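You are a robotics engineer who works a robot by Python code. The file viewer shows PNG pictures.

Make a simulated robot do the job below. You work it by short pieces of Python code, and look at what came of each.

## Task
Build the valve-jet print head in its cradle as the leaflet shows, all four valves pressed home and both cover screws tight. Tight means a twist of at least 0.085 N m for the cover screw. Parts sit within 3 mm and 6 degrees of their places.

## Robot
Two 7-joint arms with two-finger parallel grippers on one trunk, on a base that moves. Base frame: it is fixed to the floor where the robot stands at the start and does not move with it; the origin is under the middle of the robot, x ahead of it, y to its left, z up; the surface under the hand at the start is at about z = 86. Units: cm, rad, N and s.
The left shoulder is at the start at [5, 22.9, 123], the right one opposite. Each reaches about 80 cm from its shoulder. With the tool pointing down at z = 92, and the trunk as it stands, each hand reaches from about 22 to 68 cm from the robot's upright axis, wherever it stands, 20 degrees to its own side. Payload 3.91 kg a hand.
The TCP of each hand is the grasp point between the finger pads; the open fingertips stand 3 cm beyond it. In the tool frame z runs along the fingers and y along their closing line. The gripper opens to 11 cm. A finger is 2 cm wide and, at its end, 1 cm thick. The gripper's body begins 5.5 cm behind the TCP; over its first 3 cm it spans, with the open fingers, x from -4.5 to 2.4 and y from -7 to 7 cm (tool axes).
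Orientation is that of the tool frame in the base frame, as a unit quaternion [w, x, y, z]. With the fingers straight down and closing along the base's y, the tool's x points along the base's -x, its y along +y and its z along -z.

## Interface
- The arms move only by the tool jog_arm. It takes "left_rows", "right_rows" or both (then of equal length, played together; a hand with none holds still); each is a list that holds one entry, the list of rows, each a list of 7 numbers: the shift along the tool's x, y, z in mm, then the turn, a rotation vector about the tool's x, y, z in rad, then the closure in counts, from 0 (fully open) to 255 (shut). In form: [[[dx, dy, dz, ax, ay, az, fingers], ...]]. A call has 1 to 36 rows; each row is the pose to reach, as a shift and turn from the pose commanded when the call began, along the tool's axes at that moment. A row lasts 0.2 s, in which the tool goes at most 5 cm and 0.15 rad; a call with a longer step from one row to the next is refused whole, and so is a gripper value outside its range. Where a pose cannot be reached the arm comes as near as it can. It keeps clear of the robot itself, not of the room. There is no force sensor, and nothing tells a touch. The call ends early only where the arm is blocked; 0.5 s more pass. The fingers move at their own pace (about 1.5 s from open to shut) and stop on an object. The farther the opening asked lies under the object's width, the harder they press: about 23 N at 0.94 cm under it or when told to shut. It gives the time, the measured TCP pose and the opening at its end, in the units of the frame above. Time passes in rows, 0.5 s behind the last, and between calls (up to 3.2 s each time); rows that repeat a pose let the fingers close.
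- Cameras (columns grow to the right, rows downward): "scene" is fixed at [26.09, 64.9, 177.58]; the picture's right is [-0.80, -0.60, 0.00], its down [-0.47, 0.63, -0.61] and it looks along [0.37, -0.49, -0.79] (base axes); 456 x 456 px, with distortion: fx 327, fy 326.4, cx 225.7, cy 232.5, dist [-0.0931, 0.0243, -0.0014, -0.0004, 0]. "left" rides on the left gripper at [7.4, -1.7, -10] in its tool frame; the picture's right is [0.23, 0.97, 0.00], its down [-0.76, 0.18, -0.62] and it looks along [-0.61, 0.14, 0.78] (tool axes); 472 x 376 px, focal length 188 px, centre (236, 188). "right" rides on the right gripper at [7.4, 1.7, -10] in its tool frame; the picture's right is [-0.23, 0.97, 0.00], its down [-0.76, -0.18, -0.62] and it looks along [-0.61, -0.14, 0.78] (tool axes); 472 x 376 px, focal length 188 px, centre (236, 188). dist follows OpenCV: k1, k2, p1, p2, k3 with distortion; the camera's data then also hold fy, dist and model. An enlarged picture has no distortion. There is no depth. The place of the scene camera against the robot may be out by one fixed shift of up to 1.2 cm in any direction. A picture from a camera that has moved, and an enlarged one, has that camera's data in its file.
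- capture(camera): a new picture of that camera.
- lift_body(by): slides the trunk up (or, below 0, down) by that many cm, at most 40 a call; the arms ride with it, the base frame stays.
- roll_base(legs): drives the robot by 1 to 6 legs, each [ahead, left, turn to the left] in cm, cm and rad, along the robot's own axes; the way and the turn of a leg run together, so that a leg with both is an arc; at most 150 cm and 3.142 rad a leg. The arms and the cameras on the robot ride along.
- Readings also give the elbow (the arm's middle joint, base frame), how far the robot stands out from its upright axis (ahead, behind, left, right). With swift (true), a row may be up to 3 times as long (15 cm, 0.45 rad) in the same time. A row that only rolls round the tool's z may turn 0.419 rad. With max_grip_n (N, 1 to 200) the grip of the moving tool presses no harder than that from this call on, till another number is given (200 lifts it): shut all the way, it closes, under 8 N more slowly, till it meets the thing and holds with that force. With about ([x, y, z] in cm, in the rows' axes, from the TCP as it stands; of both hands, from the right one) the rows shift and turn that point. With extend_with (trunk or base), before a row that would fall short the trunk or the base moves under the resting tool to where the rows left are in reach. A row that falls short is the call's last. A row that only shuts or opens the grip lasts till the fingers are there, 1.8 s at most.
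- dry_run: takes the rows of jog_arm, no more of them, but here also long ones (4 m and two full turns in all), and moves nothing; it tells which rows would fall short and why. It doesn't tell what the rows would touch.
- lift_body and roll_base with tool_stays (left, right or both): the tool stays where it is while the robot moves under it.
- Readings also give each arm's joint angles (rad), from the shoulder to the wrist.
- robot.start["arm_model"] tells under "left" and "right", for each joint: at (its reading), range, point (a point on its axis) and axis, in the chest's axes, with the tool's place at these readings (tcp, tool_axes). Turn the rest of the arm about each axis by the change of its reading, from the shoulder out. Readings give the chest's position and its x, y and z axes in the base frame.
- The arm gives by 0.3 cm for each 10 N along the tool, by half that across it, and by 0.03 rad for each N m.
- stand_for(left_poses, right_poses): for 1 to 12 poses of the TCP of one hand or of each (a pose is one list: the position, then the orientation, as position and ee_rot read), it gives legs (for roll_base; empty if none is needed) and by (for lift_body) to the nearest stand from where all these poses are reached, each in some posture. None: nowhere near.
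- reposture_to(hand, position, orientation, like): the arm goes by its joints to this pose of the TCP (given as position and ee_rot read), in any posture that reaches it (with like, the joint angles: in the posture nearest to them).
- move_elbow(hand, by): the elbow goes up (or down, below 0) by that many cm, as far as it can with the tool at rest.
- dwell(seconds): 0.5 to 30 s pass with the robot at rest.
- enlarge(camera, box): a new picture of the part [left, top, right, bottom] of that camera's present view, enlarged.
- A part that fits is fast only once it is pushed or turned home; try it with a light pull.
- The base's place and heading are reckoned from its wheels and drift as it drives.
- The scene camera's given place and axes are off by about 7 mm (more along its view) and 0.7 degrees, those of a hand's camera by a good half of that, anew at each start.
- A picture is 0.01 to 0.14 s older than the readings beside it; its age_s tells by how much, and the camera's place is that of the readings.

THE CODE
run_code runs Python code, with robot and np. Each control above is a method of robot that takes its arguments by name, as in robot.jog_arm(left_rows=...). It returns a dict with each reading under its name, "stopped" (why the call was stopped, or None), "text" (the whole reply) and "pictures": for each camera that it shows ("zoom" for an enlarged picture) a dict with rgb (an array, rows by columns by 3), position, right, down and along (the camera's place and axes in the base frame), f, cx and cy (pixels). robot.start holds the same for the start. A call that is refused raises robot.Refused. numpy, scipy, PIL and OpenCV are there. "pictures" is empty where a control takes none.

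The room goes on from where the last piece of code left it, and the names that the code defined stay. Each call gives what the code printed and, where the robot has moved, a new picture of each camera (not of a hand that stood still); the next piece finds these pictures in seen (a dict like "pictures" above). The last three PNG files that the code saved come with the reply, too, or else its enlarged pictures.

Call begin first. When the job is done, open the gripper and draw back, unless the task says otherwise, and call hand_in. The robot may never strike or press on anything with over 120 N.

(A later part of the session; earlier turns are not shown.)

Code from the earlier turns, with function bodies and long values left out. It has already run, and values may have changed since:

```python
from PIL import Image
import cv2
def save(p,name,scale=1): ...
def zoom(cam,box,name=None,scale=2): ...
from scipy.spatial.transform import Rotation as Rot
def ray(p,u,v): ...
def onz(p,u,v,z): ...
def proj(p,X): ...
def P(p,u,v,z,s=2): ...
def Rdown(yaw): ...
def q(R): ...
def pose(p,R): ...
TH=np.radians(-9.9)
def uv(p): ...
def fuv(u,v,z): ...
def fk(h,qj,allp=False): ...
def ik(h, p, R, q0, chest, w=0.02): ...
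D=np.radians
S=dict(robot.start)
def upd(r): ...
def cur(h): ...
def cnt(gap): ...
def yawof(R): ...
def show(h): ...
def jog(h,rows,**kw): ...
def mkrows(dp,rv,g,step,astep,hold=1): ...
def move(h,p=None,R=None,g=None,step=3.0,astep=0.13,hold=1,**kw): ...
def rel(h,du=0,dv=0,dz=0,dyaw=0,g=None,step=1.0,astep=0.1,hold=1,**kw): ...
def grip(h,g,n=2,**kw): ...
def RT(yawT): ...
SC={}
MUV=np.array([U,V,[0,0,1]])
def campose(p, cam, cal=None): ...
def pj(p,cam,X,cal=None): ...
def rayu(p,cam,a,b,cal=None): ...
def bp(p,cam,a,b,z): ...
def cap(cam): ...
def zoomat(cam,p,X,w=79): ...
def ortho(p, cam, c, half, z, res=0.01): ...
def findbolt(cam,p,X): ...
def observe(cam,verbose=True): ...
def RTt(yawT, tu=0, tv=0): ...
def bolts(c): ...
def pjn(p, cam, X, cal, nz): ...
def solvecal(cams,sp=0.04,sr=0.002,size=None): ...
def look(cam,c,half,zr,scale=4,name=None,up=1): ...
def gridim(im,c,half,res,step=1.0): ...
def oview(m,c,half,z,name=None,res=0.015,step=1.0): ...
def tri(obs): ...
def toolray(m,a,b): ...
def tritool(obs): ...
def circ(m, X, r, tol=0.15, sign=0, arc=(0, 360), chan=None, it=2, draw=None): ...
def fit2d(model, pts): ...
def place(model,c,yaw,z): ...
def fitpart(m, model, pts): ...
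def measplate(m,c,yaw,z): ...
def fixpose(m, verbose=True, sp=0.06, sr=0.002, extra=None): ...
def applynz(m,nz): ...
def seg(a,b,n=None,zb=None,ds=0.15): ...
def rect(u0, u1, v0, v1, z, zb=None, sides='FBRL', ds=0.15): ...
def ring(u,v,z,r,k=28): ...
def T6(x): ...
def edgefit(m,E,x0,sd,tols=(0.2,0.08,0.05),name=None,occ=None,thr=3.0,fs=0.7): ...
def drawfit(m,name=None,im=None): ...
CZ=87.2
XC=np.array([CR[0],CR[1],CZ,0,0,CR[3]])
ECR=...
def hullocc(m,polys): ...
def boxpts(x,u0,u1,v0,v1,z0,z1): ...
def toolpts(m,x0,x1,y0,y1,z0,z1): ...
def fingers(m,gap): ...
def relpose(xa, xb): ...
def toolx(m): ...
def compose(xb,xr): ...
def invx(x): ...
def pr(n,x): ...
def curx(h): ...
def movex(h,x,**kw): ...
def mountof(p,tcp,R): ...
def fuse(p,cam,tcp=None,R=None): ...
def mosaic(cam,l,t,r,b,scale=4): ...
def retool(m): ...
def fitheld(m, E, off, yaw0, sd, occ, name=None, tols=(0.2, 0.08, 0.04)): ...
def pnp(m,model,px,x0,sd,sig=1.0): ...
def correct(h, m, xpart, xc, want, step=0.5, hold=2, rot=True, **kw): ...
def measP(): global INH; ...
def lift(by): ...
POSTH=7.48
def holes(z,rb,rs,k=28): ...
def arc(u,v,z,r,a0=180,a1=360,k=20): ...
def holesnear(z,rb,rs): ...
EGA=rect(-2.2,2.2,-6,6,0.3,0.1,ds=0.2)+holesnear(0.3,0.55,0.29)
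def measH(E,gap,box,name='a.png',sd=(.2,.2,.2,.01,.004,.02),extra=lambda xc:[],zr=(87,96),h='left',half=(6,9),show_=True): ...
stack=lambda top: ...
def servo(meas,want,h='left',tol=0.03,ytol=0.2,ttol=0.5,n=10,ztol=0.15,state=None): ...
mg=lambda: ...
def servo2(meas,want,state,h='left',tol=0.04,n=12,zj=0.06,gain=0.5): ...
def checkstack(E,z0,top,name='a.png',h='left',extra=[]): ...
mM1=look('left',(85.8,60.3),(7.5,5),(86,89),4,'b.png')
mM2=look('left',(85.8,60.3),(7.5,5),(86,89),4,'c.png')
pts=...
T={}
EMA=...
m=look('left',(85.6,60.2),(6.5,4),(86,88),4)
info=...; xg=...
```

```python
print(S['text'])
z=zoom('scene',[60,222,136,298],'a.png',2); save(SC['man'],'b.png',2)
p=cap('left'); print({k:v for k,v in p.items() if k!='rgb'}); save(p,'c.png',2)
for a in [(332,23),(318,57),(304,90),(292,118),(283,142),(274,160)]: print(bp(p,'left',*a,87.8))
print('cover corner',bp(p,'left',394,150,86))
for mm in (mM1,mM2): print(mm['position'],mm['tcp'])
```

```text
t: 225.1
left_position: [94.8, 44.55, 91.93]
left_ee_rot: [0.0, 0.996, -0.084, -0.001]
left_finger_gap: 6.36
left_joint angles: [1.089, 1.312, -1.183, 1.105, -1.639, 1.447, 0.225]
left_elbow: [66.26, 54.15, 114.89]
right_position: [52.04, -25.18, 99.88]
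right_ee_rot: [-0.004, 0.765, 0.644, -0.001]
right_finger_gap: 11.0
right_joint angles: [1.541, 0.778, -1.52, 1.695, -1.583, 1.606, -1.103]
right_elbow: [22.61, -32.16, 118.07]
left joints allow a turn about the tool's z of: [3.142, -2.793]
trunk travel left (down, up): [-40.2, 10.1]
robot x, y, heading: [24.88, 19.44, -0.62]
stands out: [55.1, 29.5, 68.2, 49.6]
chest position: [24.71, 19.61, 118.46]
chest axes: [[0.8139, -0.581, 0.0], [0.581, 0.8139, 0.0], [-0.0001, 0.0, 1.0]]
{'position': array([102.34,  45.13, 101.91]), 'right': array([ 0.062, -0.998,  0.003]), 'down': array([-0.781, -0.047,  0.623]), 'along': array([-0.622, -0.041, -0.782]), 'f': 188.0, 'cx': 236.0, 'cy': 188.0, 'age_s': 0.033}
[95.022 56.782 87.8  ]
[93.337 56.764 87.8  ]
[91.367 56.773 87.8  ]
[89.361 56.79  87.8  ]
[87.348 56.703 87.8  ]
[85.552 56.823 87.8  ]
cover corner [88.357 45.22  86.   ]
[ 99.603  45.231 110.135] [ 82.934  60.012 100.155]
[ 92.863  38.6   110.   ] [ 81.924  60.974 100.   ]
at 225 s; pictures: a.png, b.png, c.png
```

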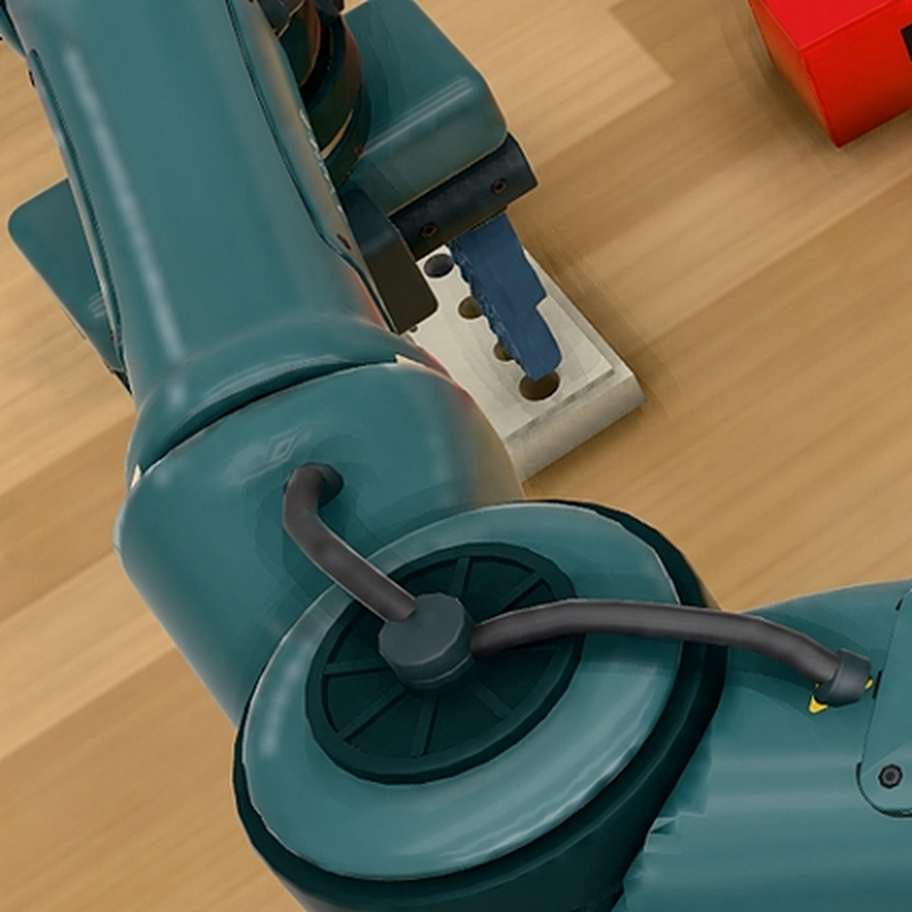

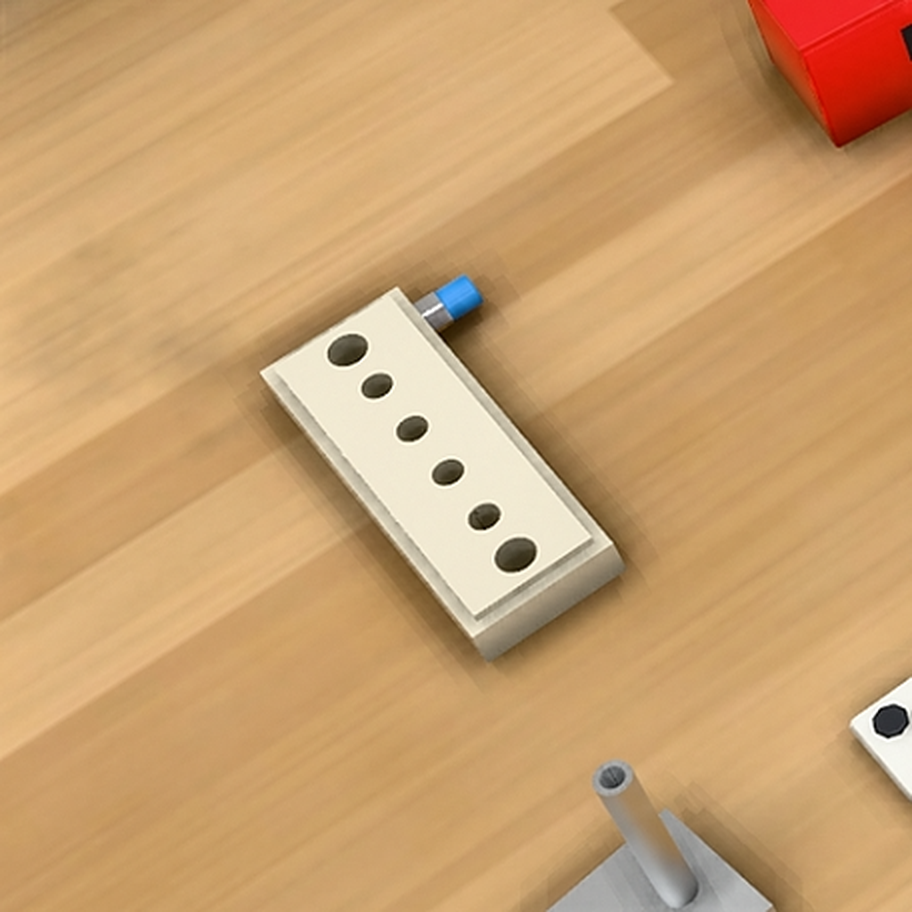

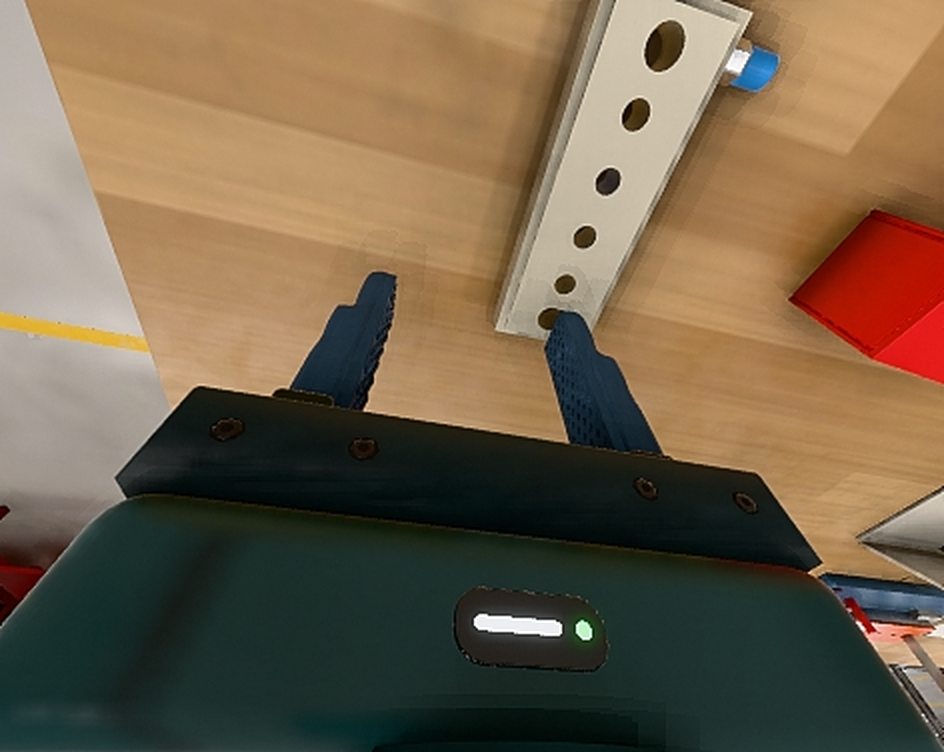

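```python
rel('left',0,0,3,step=1.5)
move('left',fuv(90.3,56.78,94.5),RT(180),hold=2); show('left')
m=look('left',(90.3,56.8),(6.5,4),(86,88),4)
xg,info=edgefit(m,EMA,[90.33,56.78,86.0,0,0,D(90.0)],[.2,.2,.2,.002,.002,.02],tols=(0.2,0.06,0.03),name='a.png',occ=hullocc(m,fingers(m,6.4))); pr('g',xg); print(info)
if info['inl']>250:
    move('left',fuv(xg[0],xg[1],91.6),RT(90+np.degrees(xg[5])),step=1.5,hold=2); show('left')
    m=look('left',xg,(6.5,4),(86,88),4)
    xg,info=edgefit(m,EMA,xg,[.2,.2,.2,.002,.002,.02],tols=(0.2,0.06,0.03),name='b.png',occ=hullocc(m,fingers(m,6.4))); pr('g',xg); print(info,xg[:3]-m['tcp'],yawof(m['R'])-np.degrees(TH))
```

```text
left t 227.5 uvz [90.206 56.632 94.58 ] yawT 180.26 zdir [-0.002 -0.    -1.   ] gap 6.36 q [ 1.236  1.11  -1.155  0.867 -1.752  1.56   0.178] chest z 118.46
g [90.247 56.677 85.95 ] deg [-0.    0.03 90.19]
{'n': 372, 'ok': 372, 'inl': 359, 'rms': 0.3, 'sd': array([0.006, 0.003, 0.012, 0.002, 0.002, 0.001])}
left t 228.6 uvz [90.287 56.809 91.48 ] yawT 179.80 zdir [ 0.    -0.002 -1.   ] gap 6.36 q [ 1.251  1.108 -1.285  0.845 -1.672  1.475  0.164] chest z 117.97
g [90.306 56.723 85.963] deg [-0.03  0.04 90.16]
{'n': 372, 'ok': 371, 'inl': 337, 'rms': 0.3, 'sd': array([0.005, 0.003, 0.01 , 0.002, 0.002, 0.001])} [ 0.033 -0.17  -5.588] 179.77561465188842
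at 229 s; pictures: scene, left, a.png, b.png
```

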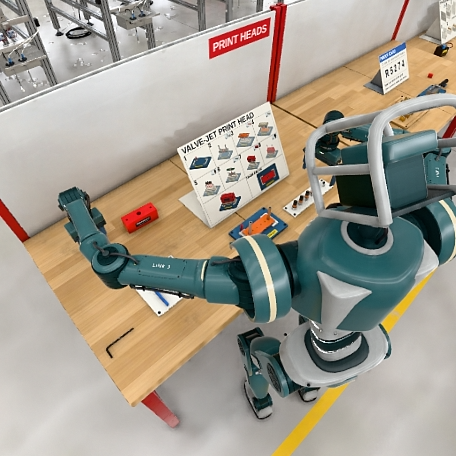

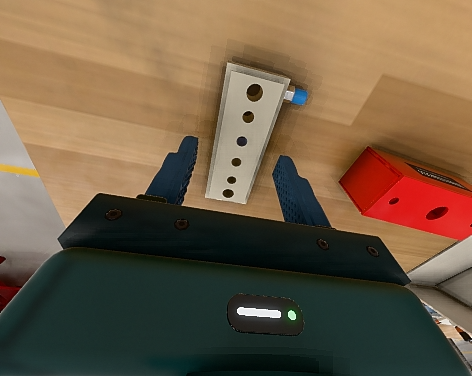

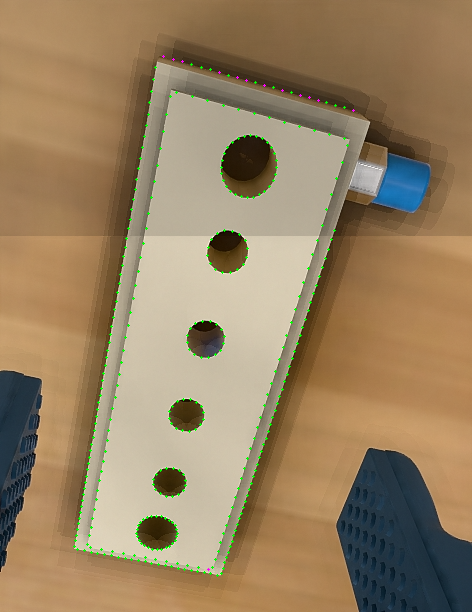

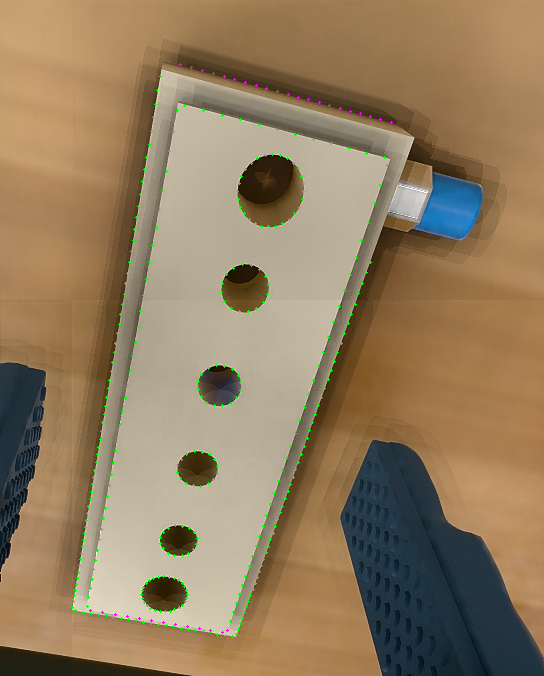

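```python
rel('left',0.03,-0.15,-2.27,dyaw=0.4,hold=2); show('left')
grip('left',255,n=3); show('left')
rel('left',0,0,2.5,step=0.8); move('left',fuv(86,56,101),hold=2,step=2); show('left')
EMA=rect(-2.2,2.2,-6,6,1.5,None,'BR',ds=0.2)+seg([-2.2,-4,1.5],[-2.2,6,1.5],None,None,0.2)+rect(-1.83,1.83,-5.63,5.63,1.8,None,ds=0.3)+holes(1.8,0.57,0.44)
move('left',fuv(66,40,103),RT(110))
m=look('left',uv(cur('left')[0]),(5,7),(99,102),4)
xg=fitheld(m,EMA,[-0.04,0,-3.32],90,[.2,.2,.2,.02,.005,.02],lambda x0:hullocc(m,fingers(m,4.4)),'a.png',tols=(0.1,0.05,0.03)) if False else None
def fitheld(m,E,off,sd,occ,name=None,tols=(0.2,0.08,0.04),yaw0=90):
    base=compose(toolx(m),np.r_[0,0,0,Rot.from_matrix((MUV@RT(yaw0).as_matrix()).T).as_rotvec()])
    x0=compose(base,np.r_[off,0,0,0]); x,info=edgefit(m,E,x0,sd,tols=tols,name=name,occ=occ(x0) if occ else None)
    pr('   part vs tool',relpose(x,base)); print('   ',info); return x
xg=fitheld(m,EMA,[-0.04,0,-3.32],[.2,.2,.2,.02,.005,.02],lambda x0:hullocc(m,fingers(m,4.4)),'a.png',tols=(0.1,0.05,0.03))
INH=relpose(xg,toolx(m))
```

```text
left t 229.8 uvz [90.22  56.554 89.45 ] yawT 180.26 zdir [ 0.    -0.002 -1.   ] gap 6.36 q [ 1.211  1.08  -1.286  0.806 -1.665  1.429  0.159] chest z 117.98
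left t 231.0 uvz [90.22  56.554 89.45 ] yawT 180.26 zdir [ 0.    -0.002 -1.   ] gap 4.35 q [ 1.21   1.082 -1.286  0.806 -1.665  1.429  0.161] chest z 117.98
left t 234.3 uvz [ 86.004  55.99  101.07 ] yawT 180.38 zdir [ 0.    -0.002 -1.   ] gap 4.35 q [ 1.368  1.293 -1.218  1.203 -1.677  1.696  0.346] chest z 117.98
   part vs tool [-0.045  0.068 -3.351] deg [-0.11  0.06  0.21]
    {'n': 350, 'ok': 258, 'inl': 255, 'rms': 0.36, 'sd': array([0.007, 0.006, 0.009, 0.002, 0.004, 0.001])}
at 237 s; pictures: scene, left, a.png
```

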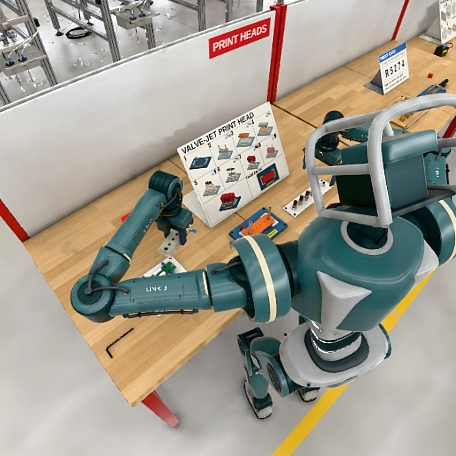

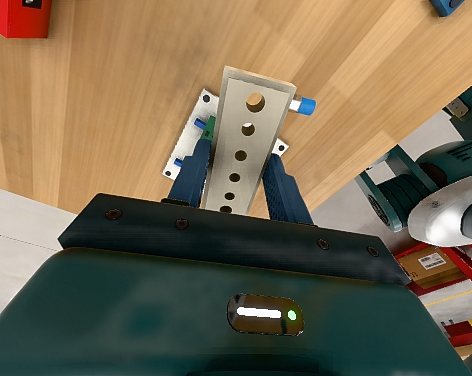

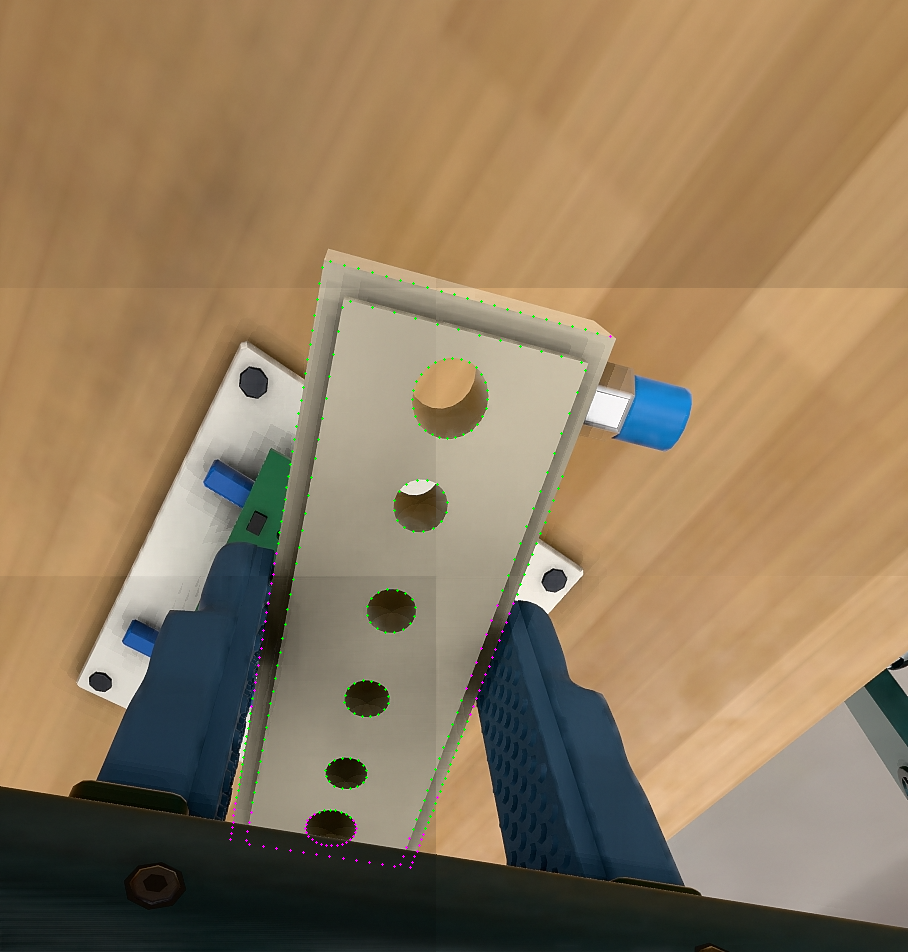

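```python
POST={-1:(-0.03,-4.67),1:(-0.04,4.73)}
BM=(-2.2,2.2,-6,6,0,1.8)
move('left',fuv(58.33,11.27,102.5),RT(89.85))
move('left',fuv(58.33,11.27,98.8),RT(89.85),step=1.2,hold=2); show('left')
def mm_(show_=False,sd=(.2,.2,.2,.01,.004,.02)):
    return measH(EMA,4.4,BM,sd=sd,extra=lambda xc:stack(1.6)(xc)+[boxpts(compose(curx('left'),INH),-4.0,-2.2,-5.6,-4.3,0.2,1.4)],show_=show_,zr=(87,91))
m,xp,xc=mm_(True)
m,xp,xc,ok=servo(mm_,[-0.035,0.03,7.7,0,0,D(0.05)],state=(m,xp,xc),tol=0.04,ytol=0.26,n=6)
```

```text
left t 241.8 uvz [58.239 11.098 98.68 ] yawT 89.83 zdir [-0.     0.003 -1.   ] gap 4.35 q [ 1.443  0.438 -1.435  1.909 -1.651  1.689  0.333] chest z 117.79
[(251, 245, 0.33), (71, 71, 0.22)]
 slip [-0.    -0.001  0.003] deg [-0.01  0.01 -0.01]
 cr-XC [-0.08  -0.086  0.003] deg [0.   0.   0.04]
 part in cradle [-0.094 -0.012  8.126] deg [0.08 0.04 0.03]
 part in cradle [0.032 0.103 7.69 ] deg [0.04 0.1  0.06]
 part in cradle [-0.031  0.019  7.779] deg [0.1  0.07 0.05]
converged [ 0.004 -0.011  0.079] [0.101 0.07  0.   ]
at 243 s; pictures: scene, left, a.png
```

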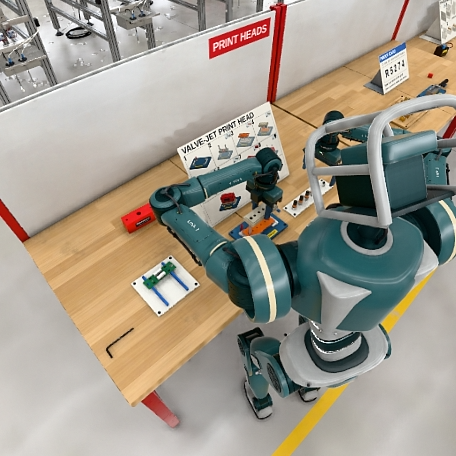

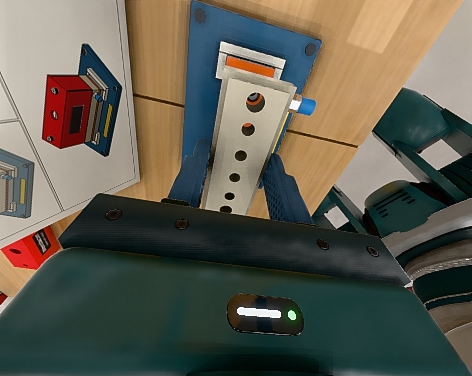

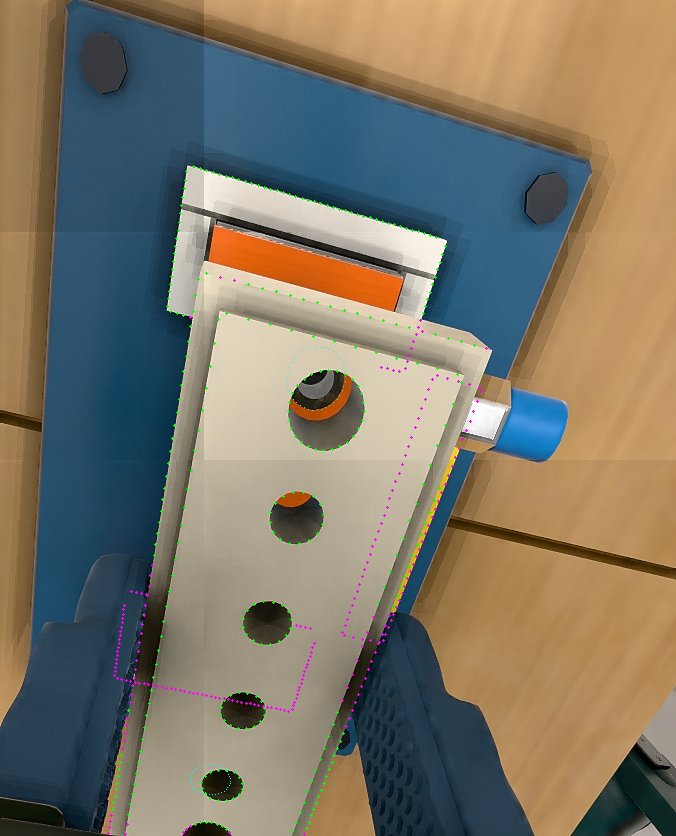

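```python
def descend(meas,state,zs,want,h='left',step=0.15,lat=0.05):
    m,xp,xc=state
    for zt in zs:
        e=relpose(xp,xc); d=np.array(want[:2])-e[:2]
        if np.linalg.norm(d)<lat: d=d*0
        rel(h,d[0]*0.6,d[1]*0.6,zt-e[2],step=max(step,abs(zt-e[2])/8),hold=2); m,xp,xc=meas()
        e2=relpose(xp,xc)
        if e2[2]-zt>0.17 or np.abs(np.degrees(e2[3:5]-e[3:5])).max()>0.6: print('lag/tilt; holding'); show(h); return m,xp,xc,False
    show(h); return m,xp,xc,True
m,xp,xc,ok=descend(mm_,(m,xp,xc),[7.5,7.2,6.9,6.0,4.5,3.0,1.9],[-0.03,0.03])
```

```text
part in cradle [ 0.026 -0.02   7.395] deg [ 0.09  0.07 -0.05]
 part in cradle [-0.042  0.059  7.205] deg [0.07 0.1  0.01]
 part in cradle [-0.042  0.049  6.886] deg [ 0.   0.1 -0. ]
 part in cradle [-0.027 -0.019  5.988] deg [0.04 0.11 0.  ]
 part in cradle [-0.004  0.021  4.599] deg [ 0.08  0.11 -0.01]
 part in cradle [-0.066  0.051  2.926] deg [-0.04  0.1   0.02]
 part in cradle [-0.003  0.02   1.963] deg [ 0.05  0.09 -0.02]
left t 256.3 uvz [58.383 11.144 92.52 ] yawT 89.83 zdir [-0.     0.003 -1.   ] gap 4.35 q [ 1.342  0.443 -1.518  1.887 -1.78   1.593  0.311] chest z 117.79
at 256 s; pictures: scene, left, a.png
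```

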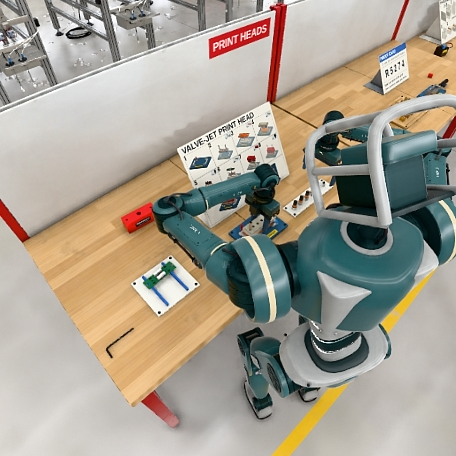

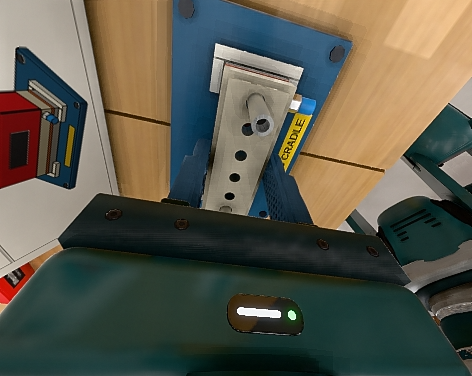

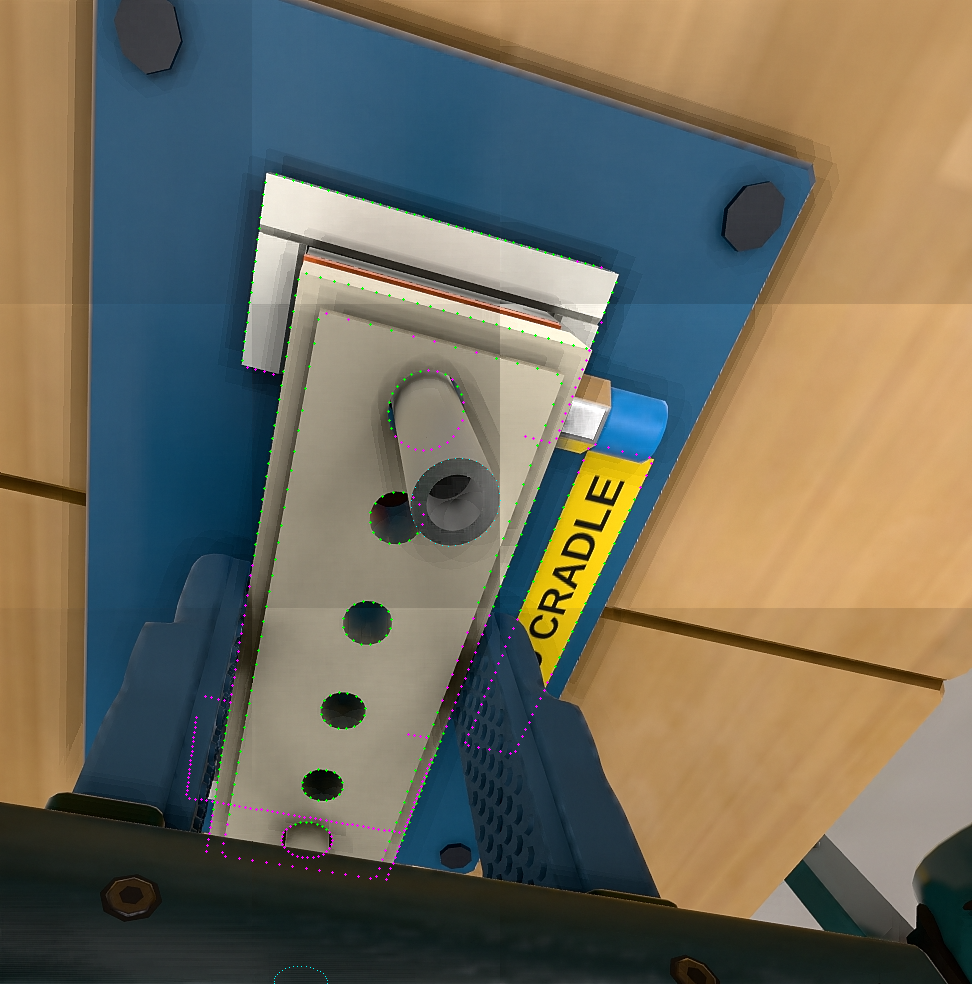

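```python
m,xp,xc,ok=descend(mm_,(m,xp,xc),[1.6,1.4],[-0.01,0.02])
grip('left',cnt(6.2),n=3)
rel('left',0,0,7,step=1.5); move('left',fuv(58.3,12,100.5),RT(90),hold=2)
m,xp,xc=checkstack(EMA,1.5,3.3,extra=[boxpts(XC,-4.0,-2.2,-5.6,-4.3,1.7,2.9)])
XMAN=relpose(xp,xc)
```

```text
part in cradle [0.008 0.023 1.553] deg [ 0.09  0.15 -0.02]
 part in cradle [0.013 0.012 1.415] deg [ 0.03  0.13 -0.01]
left t 258.5 uvz [58.379 11.112 92.01 ] yawT 89.83 zdir [-0.     0.003 -1.   ] gap 4.35 q [ 1.333  0.442 -1.525  1.883 -1.791  1.585  0.309] chest z 117.79
[(294, 270, 0.2), (185, 180, 0.18)]
cr-XC [ 0.024 -0.067  0.104] deg [-0.    0.03  0.04]
part in cradle [0.012 0.006 1.446] deg [-0.19 -0.01  0.05]
post -1 [-0.015 -4.673  7.48 ] (np.float64(0.317109221584383), np.float64(0.8472222222222222))
post 1 [-0.031  4.716  7.48 ] (np.float64(0.3141609799244906), np.float64(1.0))
at 262 s; pictures: scene, left, a.png
```

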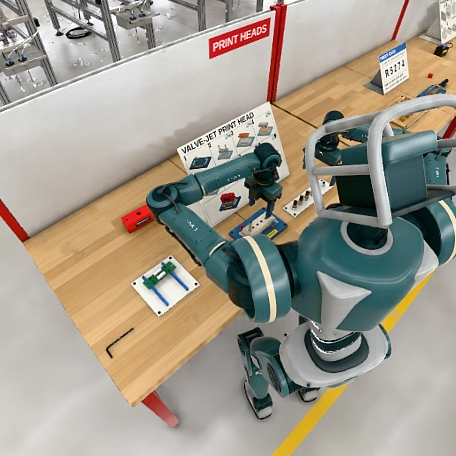

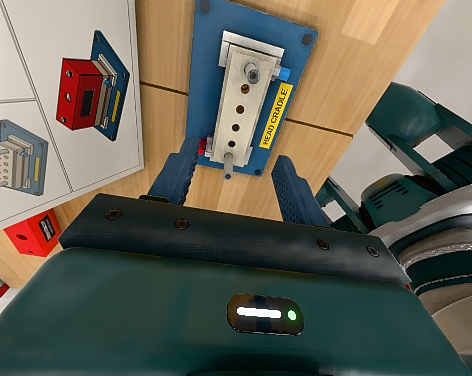

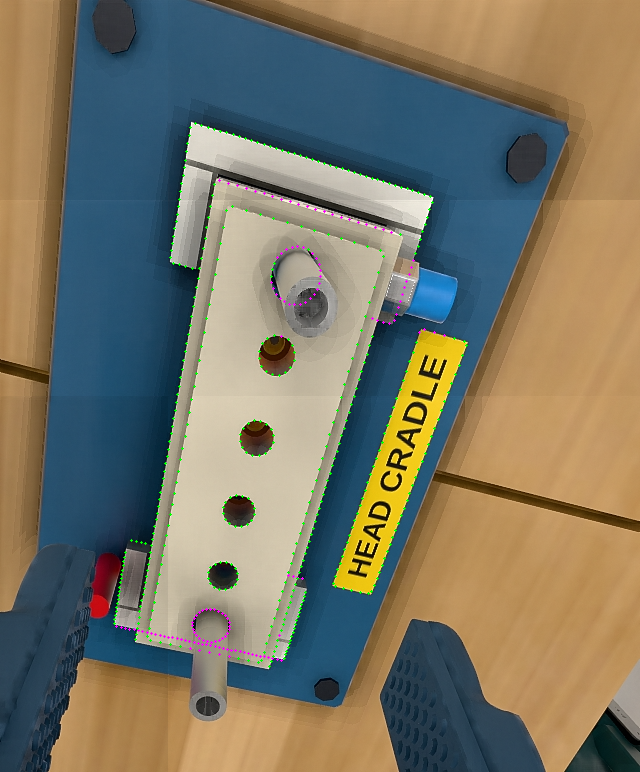

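```python
rel('left',0,0,4,step=2); move('left',fuv(58,42,106),RT(90),g=0)
move('right',fuv(55.5,-10,99),RT(-90),hold=2); show('right')
mV1=look('right',(55.5,-11),(2.5,9),(86,92),5,'a.png')
move('right',fuv(51,-11,97),RTt(0,25,0),hold=2); show('right')
mV2=look('right',(55.5,-11),(2.5,9),(86,92),5,'b.png')
```

```text
right t 267.5 uvz [55.602 -9.969 98.89 ] yawT -89.92 zdir [ 0.002 -0.004 -1.   ] gap 11.0 q [ 1.504  0.688 -1.511  1.787 -1.623  1.599 -0.922] chest z 118.72
right t 271.6 uvz [ 50.991 -10.946  96.98 ] yawT -0.05 zdir [ 0.425  0.006 -0.905] gap 11.0 q [ 1.508  1.054 -1.655  2.243 -1.998  1.166 -2.313] chest z 118.36
at 272 s; pictures: scene, right, left, a.png, b.png
```

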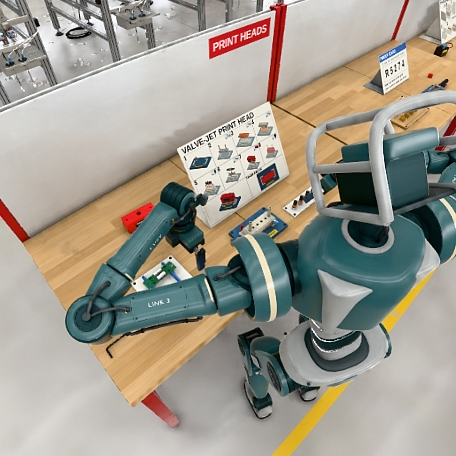

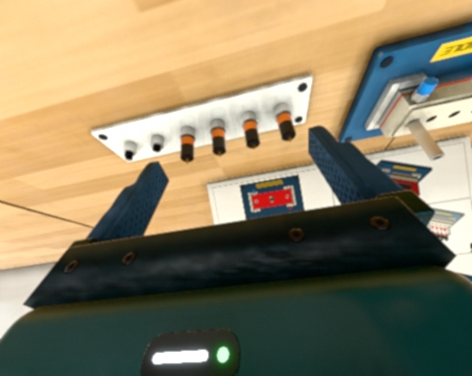

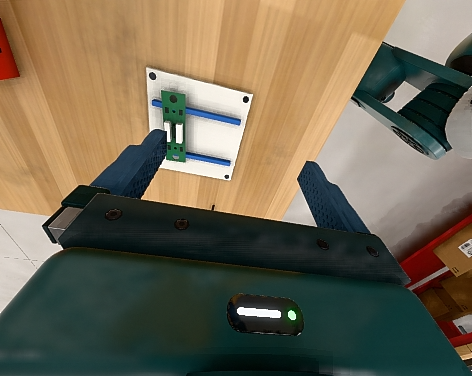

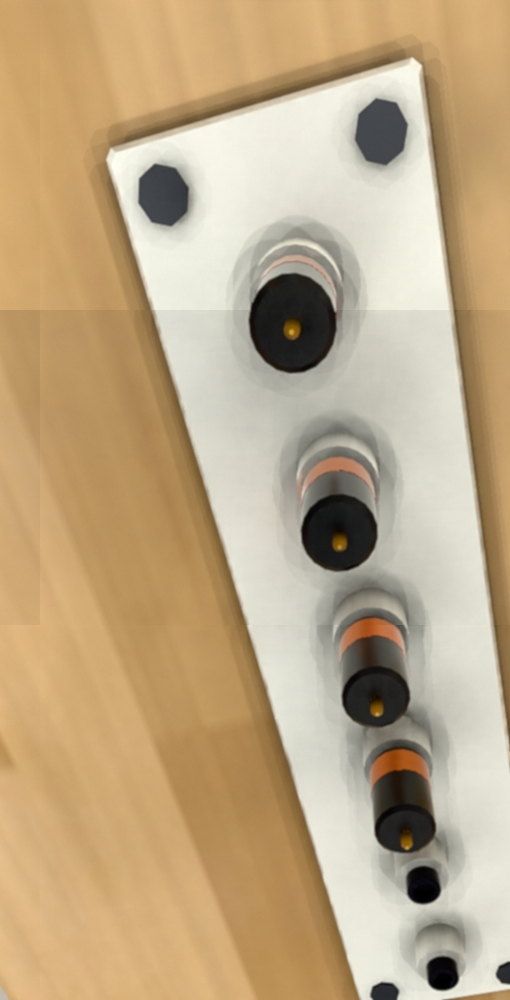

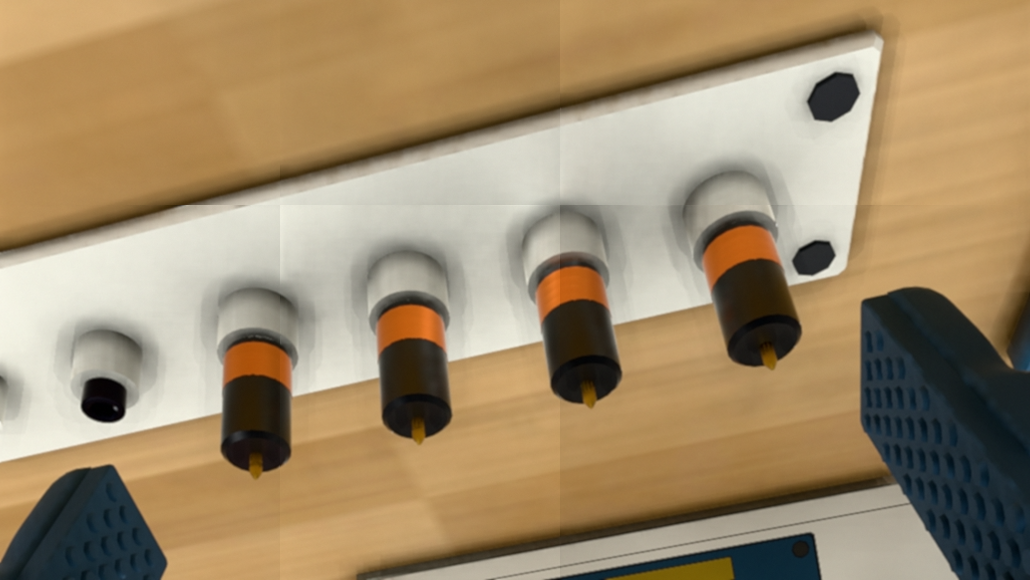

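```python
pts={'pin1':((291.5,331),(771,368)),'pin2':((339,547),(590,406)),'pin3':((376.5,713),(418.5,442)),'pin4':((406,847),(255.5,476)),'top1':((293,323),(765,341)),'top2':((339,533),(587,381)),'top3':((376,697),(417.5,416)),'top4':((405,829),(255.5,451)),'b1':((163.5,194.5),(833.5,97)),'b2':((381.5,131.5),(814,258)),'s1':((423,888),(104,406))}
TV={}
for k,(a,b) in pts.items(): TV[k],e=tri([(mV1,*a),(mV2,*b)]); print(k,TV[k],e)
def sview(m,P0,dirv,half,zr,name=None,res=0.01,step=0.5,grid=True):
    # vertical plane through P0 along dirv (picture right)
    dirv=np.array(dirv,float); s=np.arange(-half,half,res)+res/2; z=np.arange(zr[1],zr[0],-res)-res/2
    SS,ZZ=np.meshgrid(s,z); X=np.stack([P0[0]+SS*dirv[0],P0[1]+SS*dirv[1],ZZ],-1)
    px=(pj(m,m['cam'],X.reshape(-1,3))-.5).reshape(len(z),len(s),2).astype(np.float32)
    im=cv2.remap(m['rgb'],px[...,0],px[...,1],cv2.INTER_CUBIC,borderValue=(255,0,255))
    if grid:
        ov=im.copy()
        for zz in np.arange(np.ceil(zr[0]/step)*step,zr[1],step):
            y=int(round((zr[1]-zz)/res)); cv2.line(ov,(0,y),(im.shape[1],y),(0,255,255),1); cv2.putText(im,'%g'%round(zz,2),(2,y-2),0,.4,(255,0,255),1)
        for ss in np.arange(np.ceil(-half/step)*step,half,step):
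            x=int(round((ss+half)/res)); cv2.line(ov,(x,0),(x,im.shape[0]),(0,255,255),1); cv2.putText(im,'%g'%round(ss,2),(x+2,10),0,.4,(255,0,255),1)
        im=cv2.addWeighted(im,.75,ov,.25,0)
    if name: Image.fromarray(im).save(name)
    return im
sview(mV2,TV['top3'],(0,-1),6,(85.5,92),'a.png')
for k in '1234': print(circ(mV1,TV['top'+k],0.65,0.15))
```

```text
pin1 [56.207 -5.626 91.074] 0.008
pin2 [56.186 -9.255 91.085] 0.0
pin3 [ 56.187 -12.864  91.076] 0.001
pin4 [ 56.171 -16.478  91.084] 0.013
top1 [56.211 -5.601 90.387] 0.007
top2 [56.202 -9.222 90.432] 0.002
top3 [ 56.206 -12.853  90.392] 0.005
top4 [ 56.196 -16.488  90.395] 0.005
b1 [54.095 -3.504 86.558] 0.006
b2 [58.322 -3.505 86.564] 0.01
s1 [ 56.185 -20.275  88.174] 0.007
(array([56.204, -5.632, 90.387]), np.float64(0.7367919740072504), np.float64(1.0))
(array([56.204, -9.238, 90.432]), np.float64(0.733804509627328), np.float64(1.0))
(array([ 56.203, -12.872,  90.392]), np.float64(0.7362118468552139), np.float64(0.9722222222222222))
(array([ 56.202, -16.487,  90.395]), np.float64(0.7333811707371978), np.float64(0.8611111111111112))
at 272 s; pictures: a.png
```

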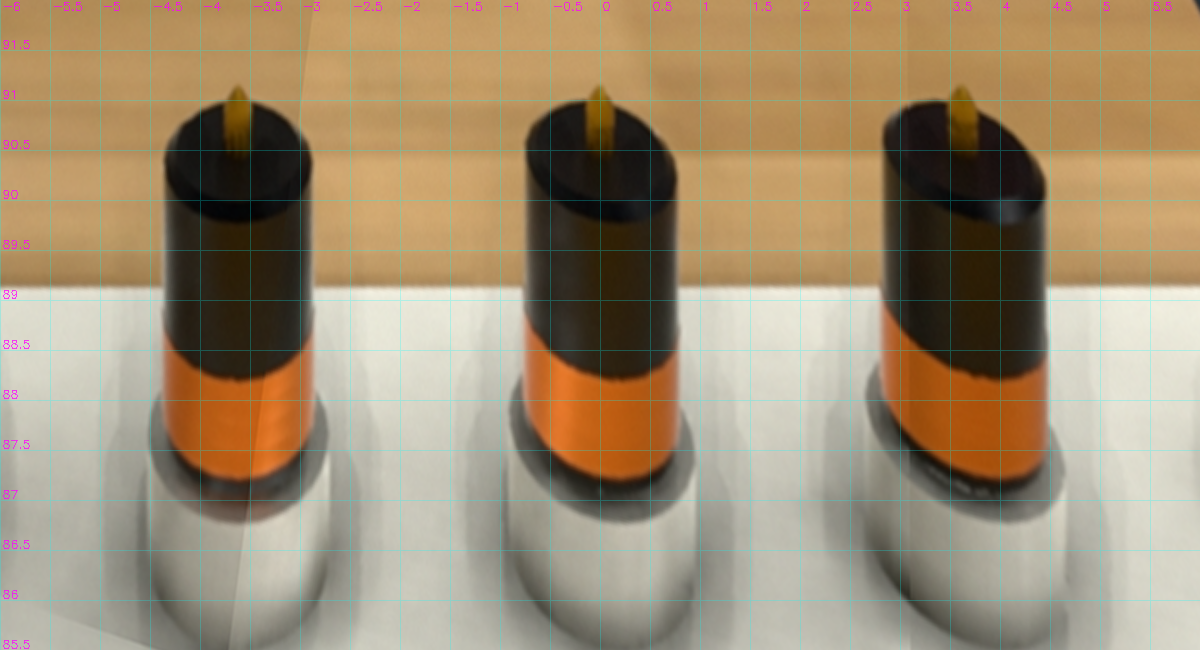

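```python
VAL=[np.array([56.203,v_,90.45]) for v_ in(-5.64,-9.24,-12.85,-16.46)]
def cylsil(camloc,r,z0,z1,u=0,v=0,ds=0.1):
    d=np.array(camloc[:2])-[u,v]; L=np.linalg.norm(d); a0=np.arctan2(d[1],d[0]); da=np.arccos(min(1,r/L)); o=[]
    for s in(-1,1):
        a=a0+s*da; o+=seg([u+r*np.cos(a),v+r*np.sin(a),z0],[u+r*np.cos(a),v+r*np.sin(a),z1],ds=ds)
    return o
def nearang(camloc,u=0,v=0): return np.degrees(np.arctan2(camloc[1]-v,camloc[0]-u))
move('right',fuv(54,-7,99),RT(-90),g=cnt(3.4))
move('right',fuv(56.2,-5.64,95.2),RT(-90),step=1.5,hold=2); show('right')
m=look('right',VAL[0],2.2,(86.5,92),6,'a.png',2)
f=circ(m,VAL[0],0.73,0.2); print(f,f[0]-m['tcp'])
```

```text
right t 276.8 uvz [56.298 -5.696 95.13 ] yawT -90.08 zdir [ 0.005  0.006 -1.   ] gap 3.43 q [ 1.447  0.586 -1.546  1.784 -1.681  1.541 -0.822] chest z 118.29
(array([56.167, -5.619, 90.45 ]), np.float64(0.7336213338289326), np.float64(0.9166666666666666)) [-0.119 -0.017 -4.673]
at 277 s; pictures: scene, right, a.png
```

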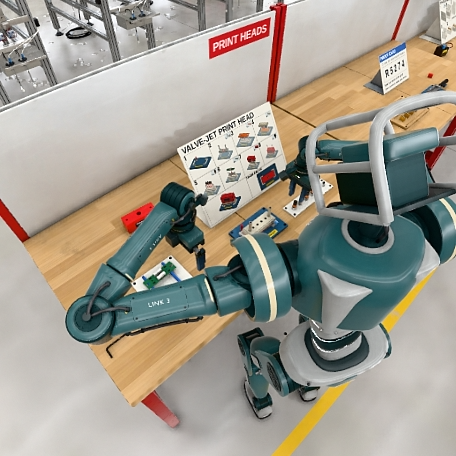

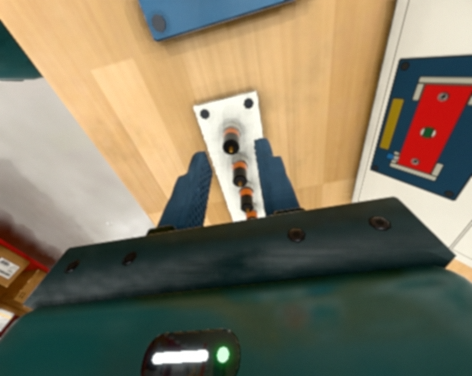

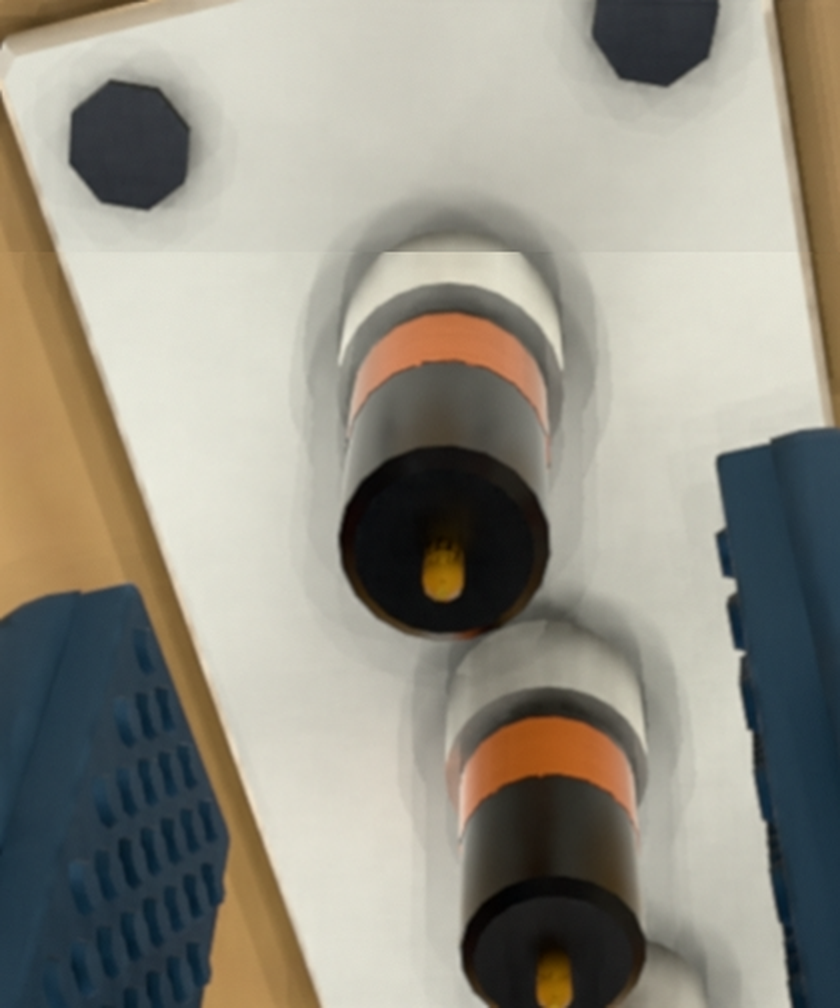

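```python
rel('right',-0.12+0.01,-0.02,-3.57,step=1.0,hold=2); show('right')
m=look('right',VAL[0],1.5,(87.5,91.5),6); f=circ(m,VAL[0],0.73,0.2); print(f,f[0]-m['tcp'])
d=f[0]-m['tcp']
if abs(d[0])>0.07 or abs(d[1])>0.12: rel('right',d[0],d[1],0)
grip('right',255,n=6,max_grip_n=8); grip('right',255,n=3,max_grip_n=200); show('right')
rel('right',0,0,2,step=0.4); rel('right',0,0,7,step=2,hold=2); show('right')
tp=uv(cur('right')[0]); mh=look('right',tp,1.6,(tp[2]-6,tp[2]),6,'a.png',2)
```

```text
right t 278.3 uvz [56.199 -5.652 91.65 ] yawT -90.08 zdir [ 0.007  0.005 -1.   ] gap 3.43 q [ 1.386  0.583 -1.583  1.77  -1.745  1.482 -0.824] chest z 118.29
(array([56.289, -5.701, 90.45 ]), np.float64(0.7429312847824373), np.float64(0.8472222222222222)) [ 0.061 -0.148 -1.191]
right t 282.4 uvz [56.233 -5.91  91.53 ] yawT -90.08 zdir [ 0.007  0.005 -1.   ] gap 1.39 q [ 1.388  0.586 -1.583  1.766 -1.744  1.482 -0.831] chest z 118.29
right t 285.6 uvz [ 56.344  -5.962 100.66 ] yawT -90.08 zdir [ 0.005  0.003 -1.   ] gap 1.39 q [ 1.531  0.592 -1.477  1.792 -1.588  1.639 -0.822] chest z 118.29
at 286 s; pictures: scene, right, a.png
```

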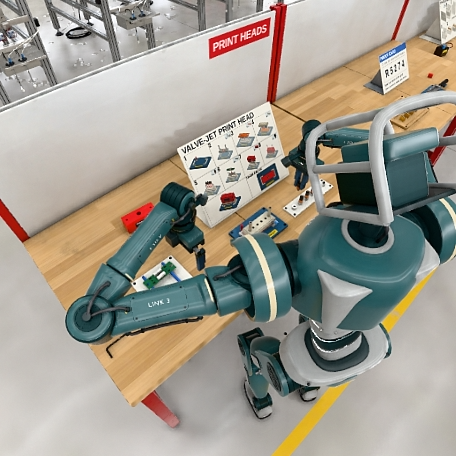

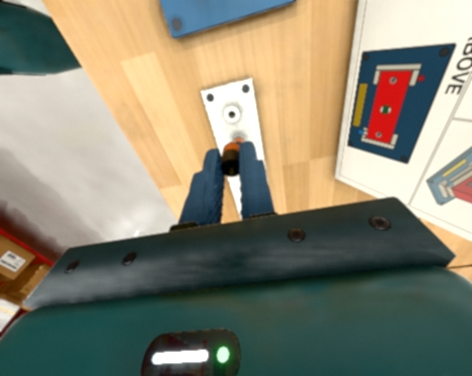

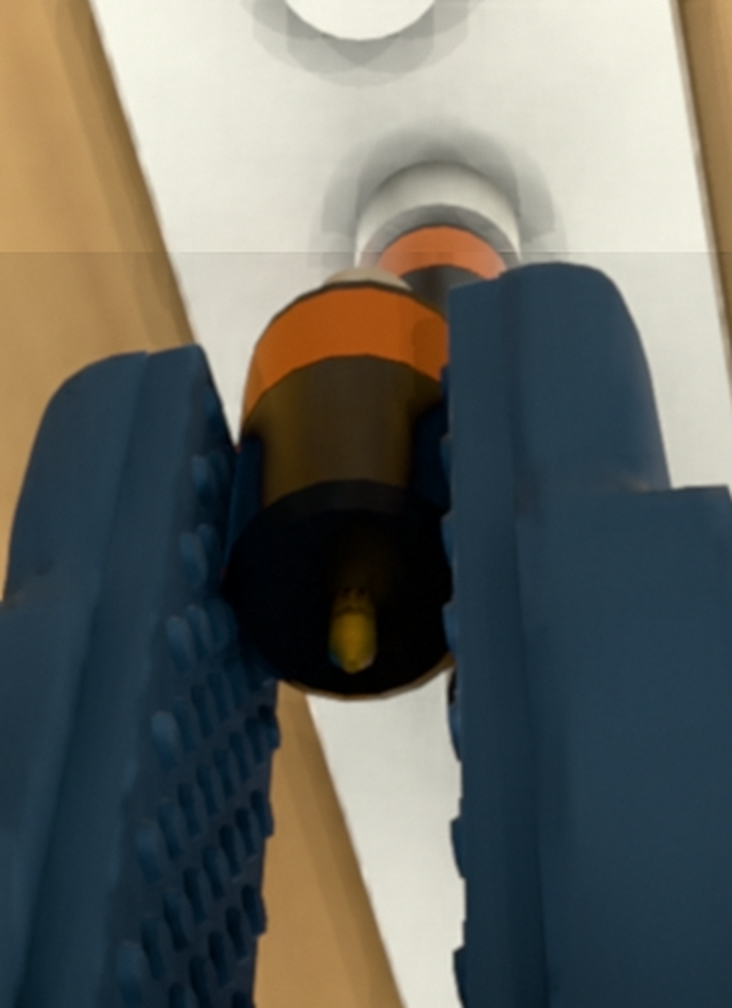

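```python
def obspose(P0,az,el,d,ang=34,h='left'):
    # az: direction from target to camera, deg from +v toward +u
    a=np.array([np.sin(D(az)),np.cos(D(az)),0]); C=np.array(P0)+d*(np.cos(D(el))*a+np.array([0,0,np.sin(D(el))]))
    lean=D(90-el-ang); z=-a*np.sin(lean)-np.array([0,0,np.cos(lean)]); x=a*np.cos(lean)-np.array([0,0,np.sin(lean)]); y=np.cross(z,x)
    Rm=np.array([x,y,z]).T; tcp=C-Rm@np.array([7.37,0,-10]); return tcp,Rot.from_matrix(MUV.T@Rm)
ch=(np.array(S['chest position']),-0.62); qn=np.array(S['left_joint angles']); print(qn)
for az in(-40,-25,0,20,30):
    for d in(28,32):
        t_,R_=obspose([58.3,11.3,91],az,16,d)
        for j7 in(-2.5,2.5):
            qq,e=ik('left',MUV.T@t_,R_,np.r_[qn[:6],j7],ch)
            if e<0.1: print(az,d,t_,qq,round(e,2))
```

```text
[ 1.442  1.632 -1.147  2.484 -1.333  1.742 -0.251]
0 28 [58.3   26.142 95.795] [ 1.055  1.452 -1.391  2.447 -1.76   0.714  2.977] 0.0
0 32 [58.3   29.987 96.897] [ 1.165  1.626 -1.487  2.47  -1.558  0.689  2.748] 0.0
20 28 [63.376 25.247 95.795] [ 1.063  1.292 -1.279  2.111 -1.282  0.952  2.291] 0.0
20 32 [64.691 28.86  96.897] [ 1.103  1.397 -1.298  2.085 -1.159  0.993  2.149] 0.0
30 28 [65.721 24.153 95.795] [ 1.059  1.164 -1.215  1.931 -1.199  1.131  2.08 ] 0.0
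30 32 [67.643 27.483 96.897] [ 1.081  1.239 -1.208  1.882 -1.115  1.191  1.972] 0.0
at 286 s; pictures: none, as the robot has not moved
```

```python
OT,OR=obspose([58.3,11.3,91],20,16,29)
move('left',fuv(62,40,104),RT(170)); move('left',fuv(65,36,102),RT(250)); 
move('left',MUV.T@(OT+[1.5,4,2]),OR); move('left',MUV.T@OT,OR,step=1.5,hold=2); show('left')
MANTOP=CZ+XMAN[2]+1.8; print(MANTOP)
def hole(v_): return T6(compose(XC,XMAN))[0]@np.array([0,v_,1.8])+compose(XC,XMAN)[:3]
H=hole(-3); print(H)
move('right',fuv(H[0],H[1],102.5),RT(-90)); move('right',fuv(H[0],H[1],97.6),RT(-90),step=1.5,hold=2); show('right')
mo=look('left',(58.3,11.3),(5,7.5),(87,95),6,'a.png')
```

```text
left t 295.3 uvz [63.747 25.956 96.15 ] yawT -109.72 zdir [-0.219 -0.604 -0.766] gap 10.99 q [ 0.974  1.304 -1.185  2.1   -1.279  0.974  2.265] chest z 118.8
90.44586940209123
[58.328  8.323 90.456]
right t 298.5 uvz [58.17   8.061 97.87 ] yawT -90.08 zdir [ 0.006  0.    -1.   ] gap 1.39 q [ 1.484  0.215 -1.539  1.698 -1.656  1.59  -0.538] chest z 118.8
at 299 s; pictures: scene, right, left, a.png
```

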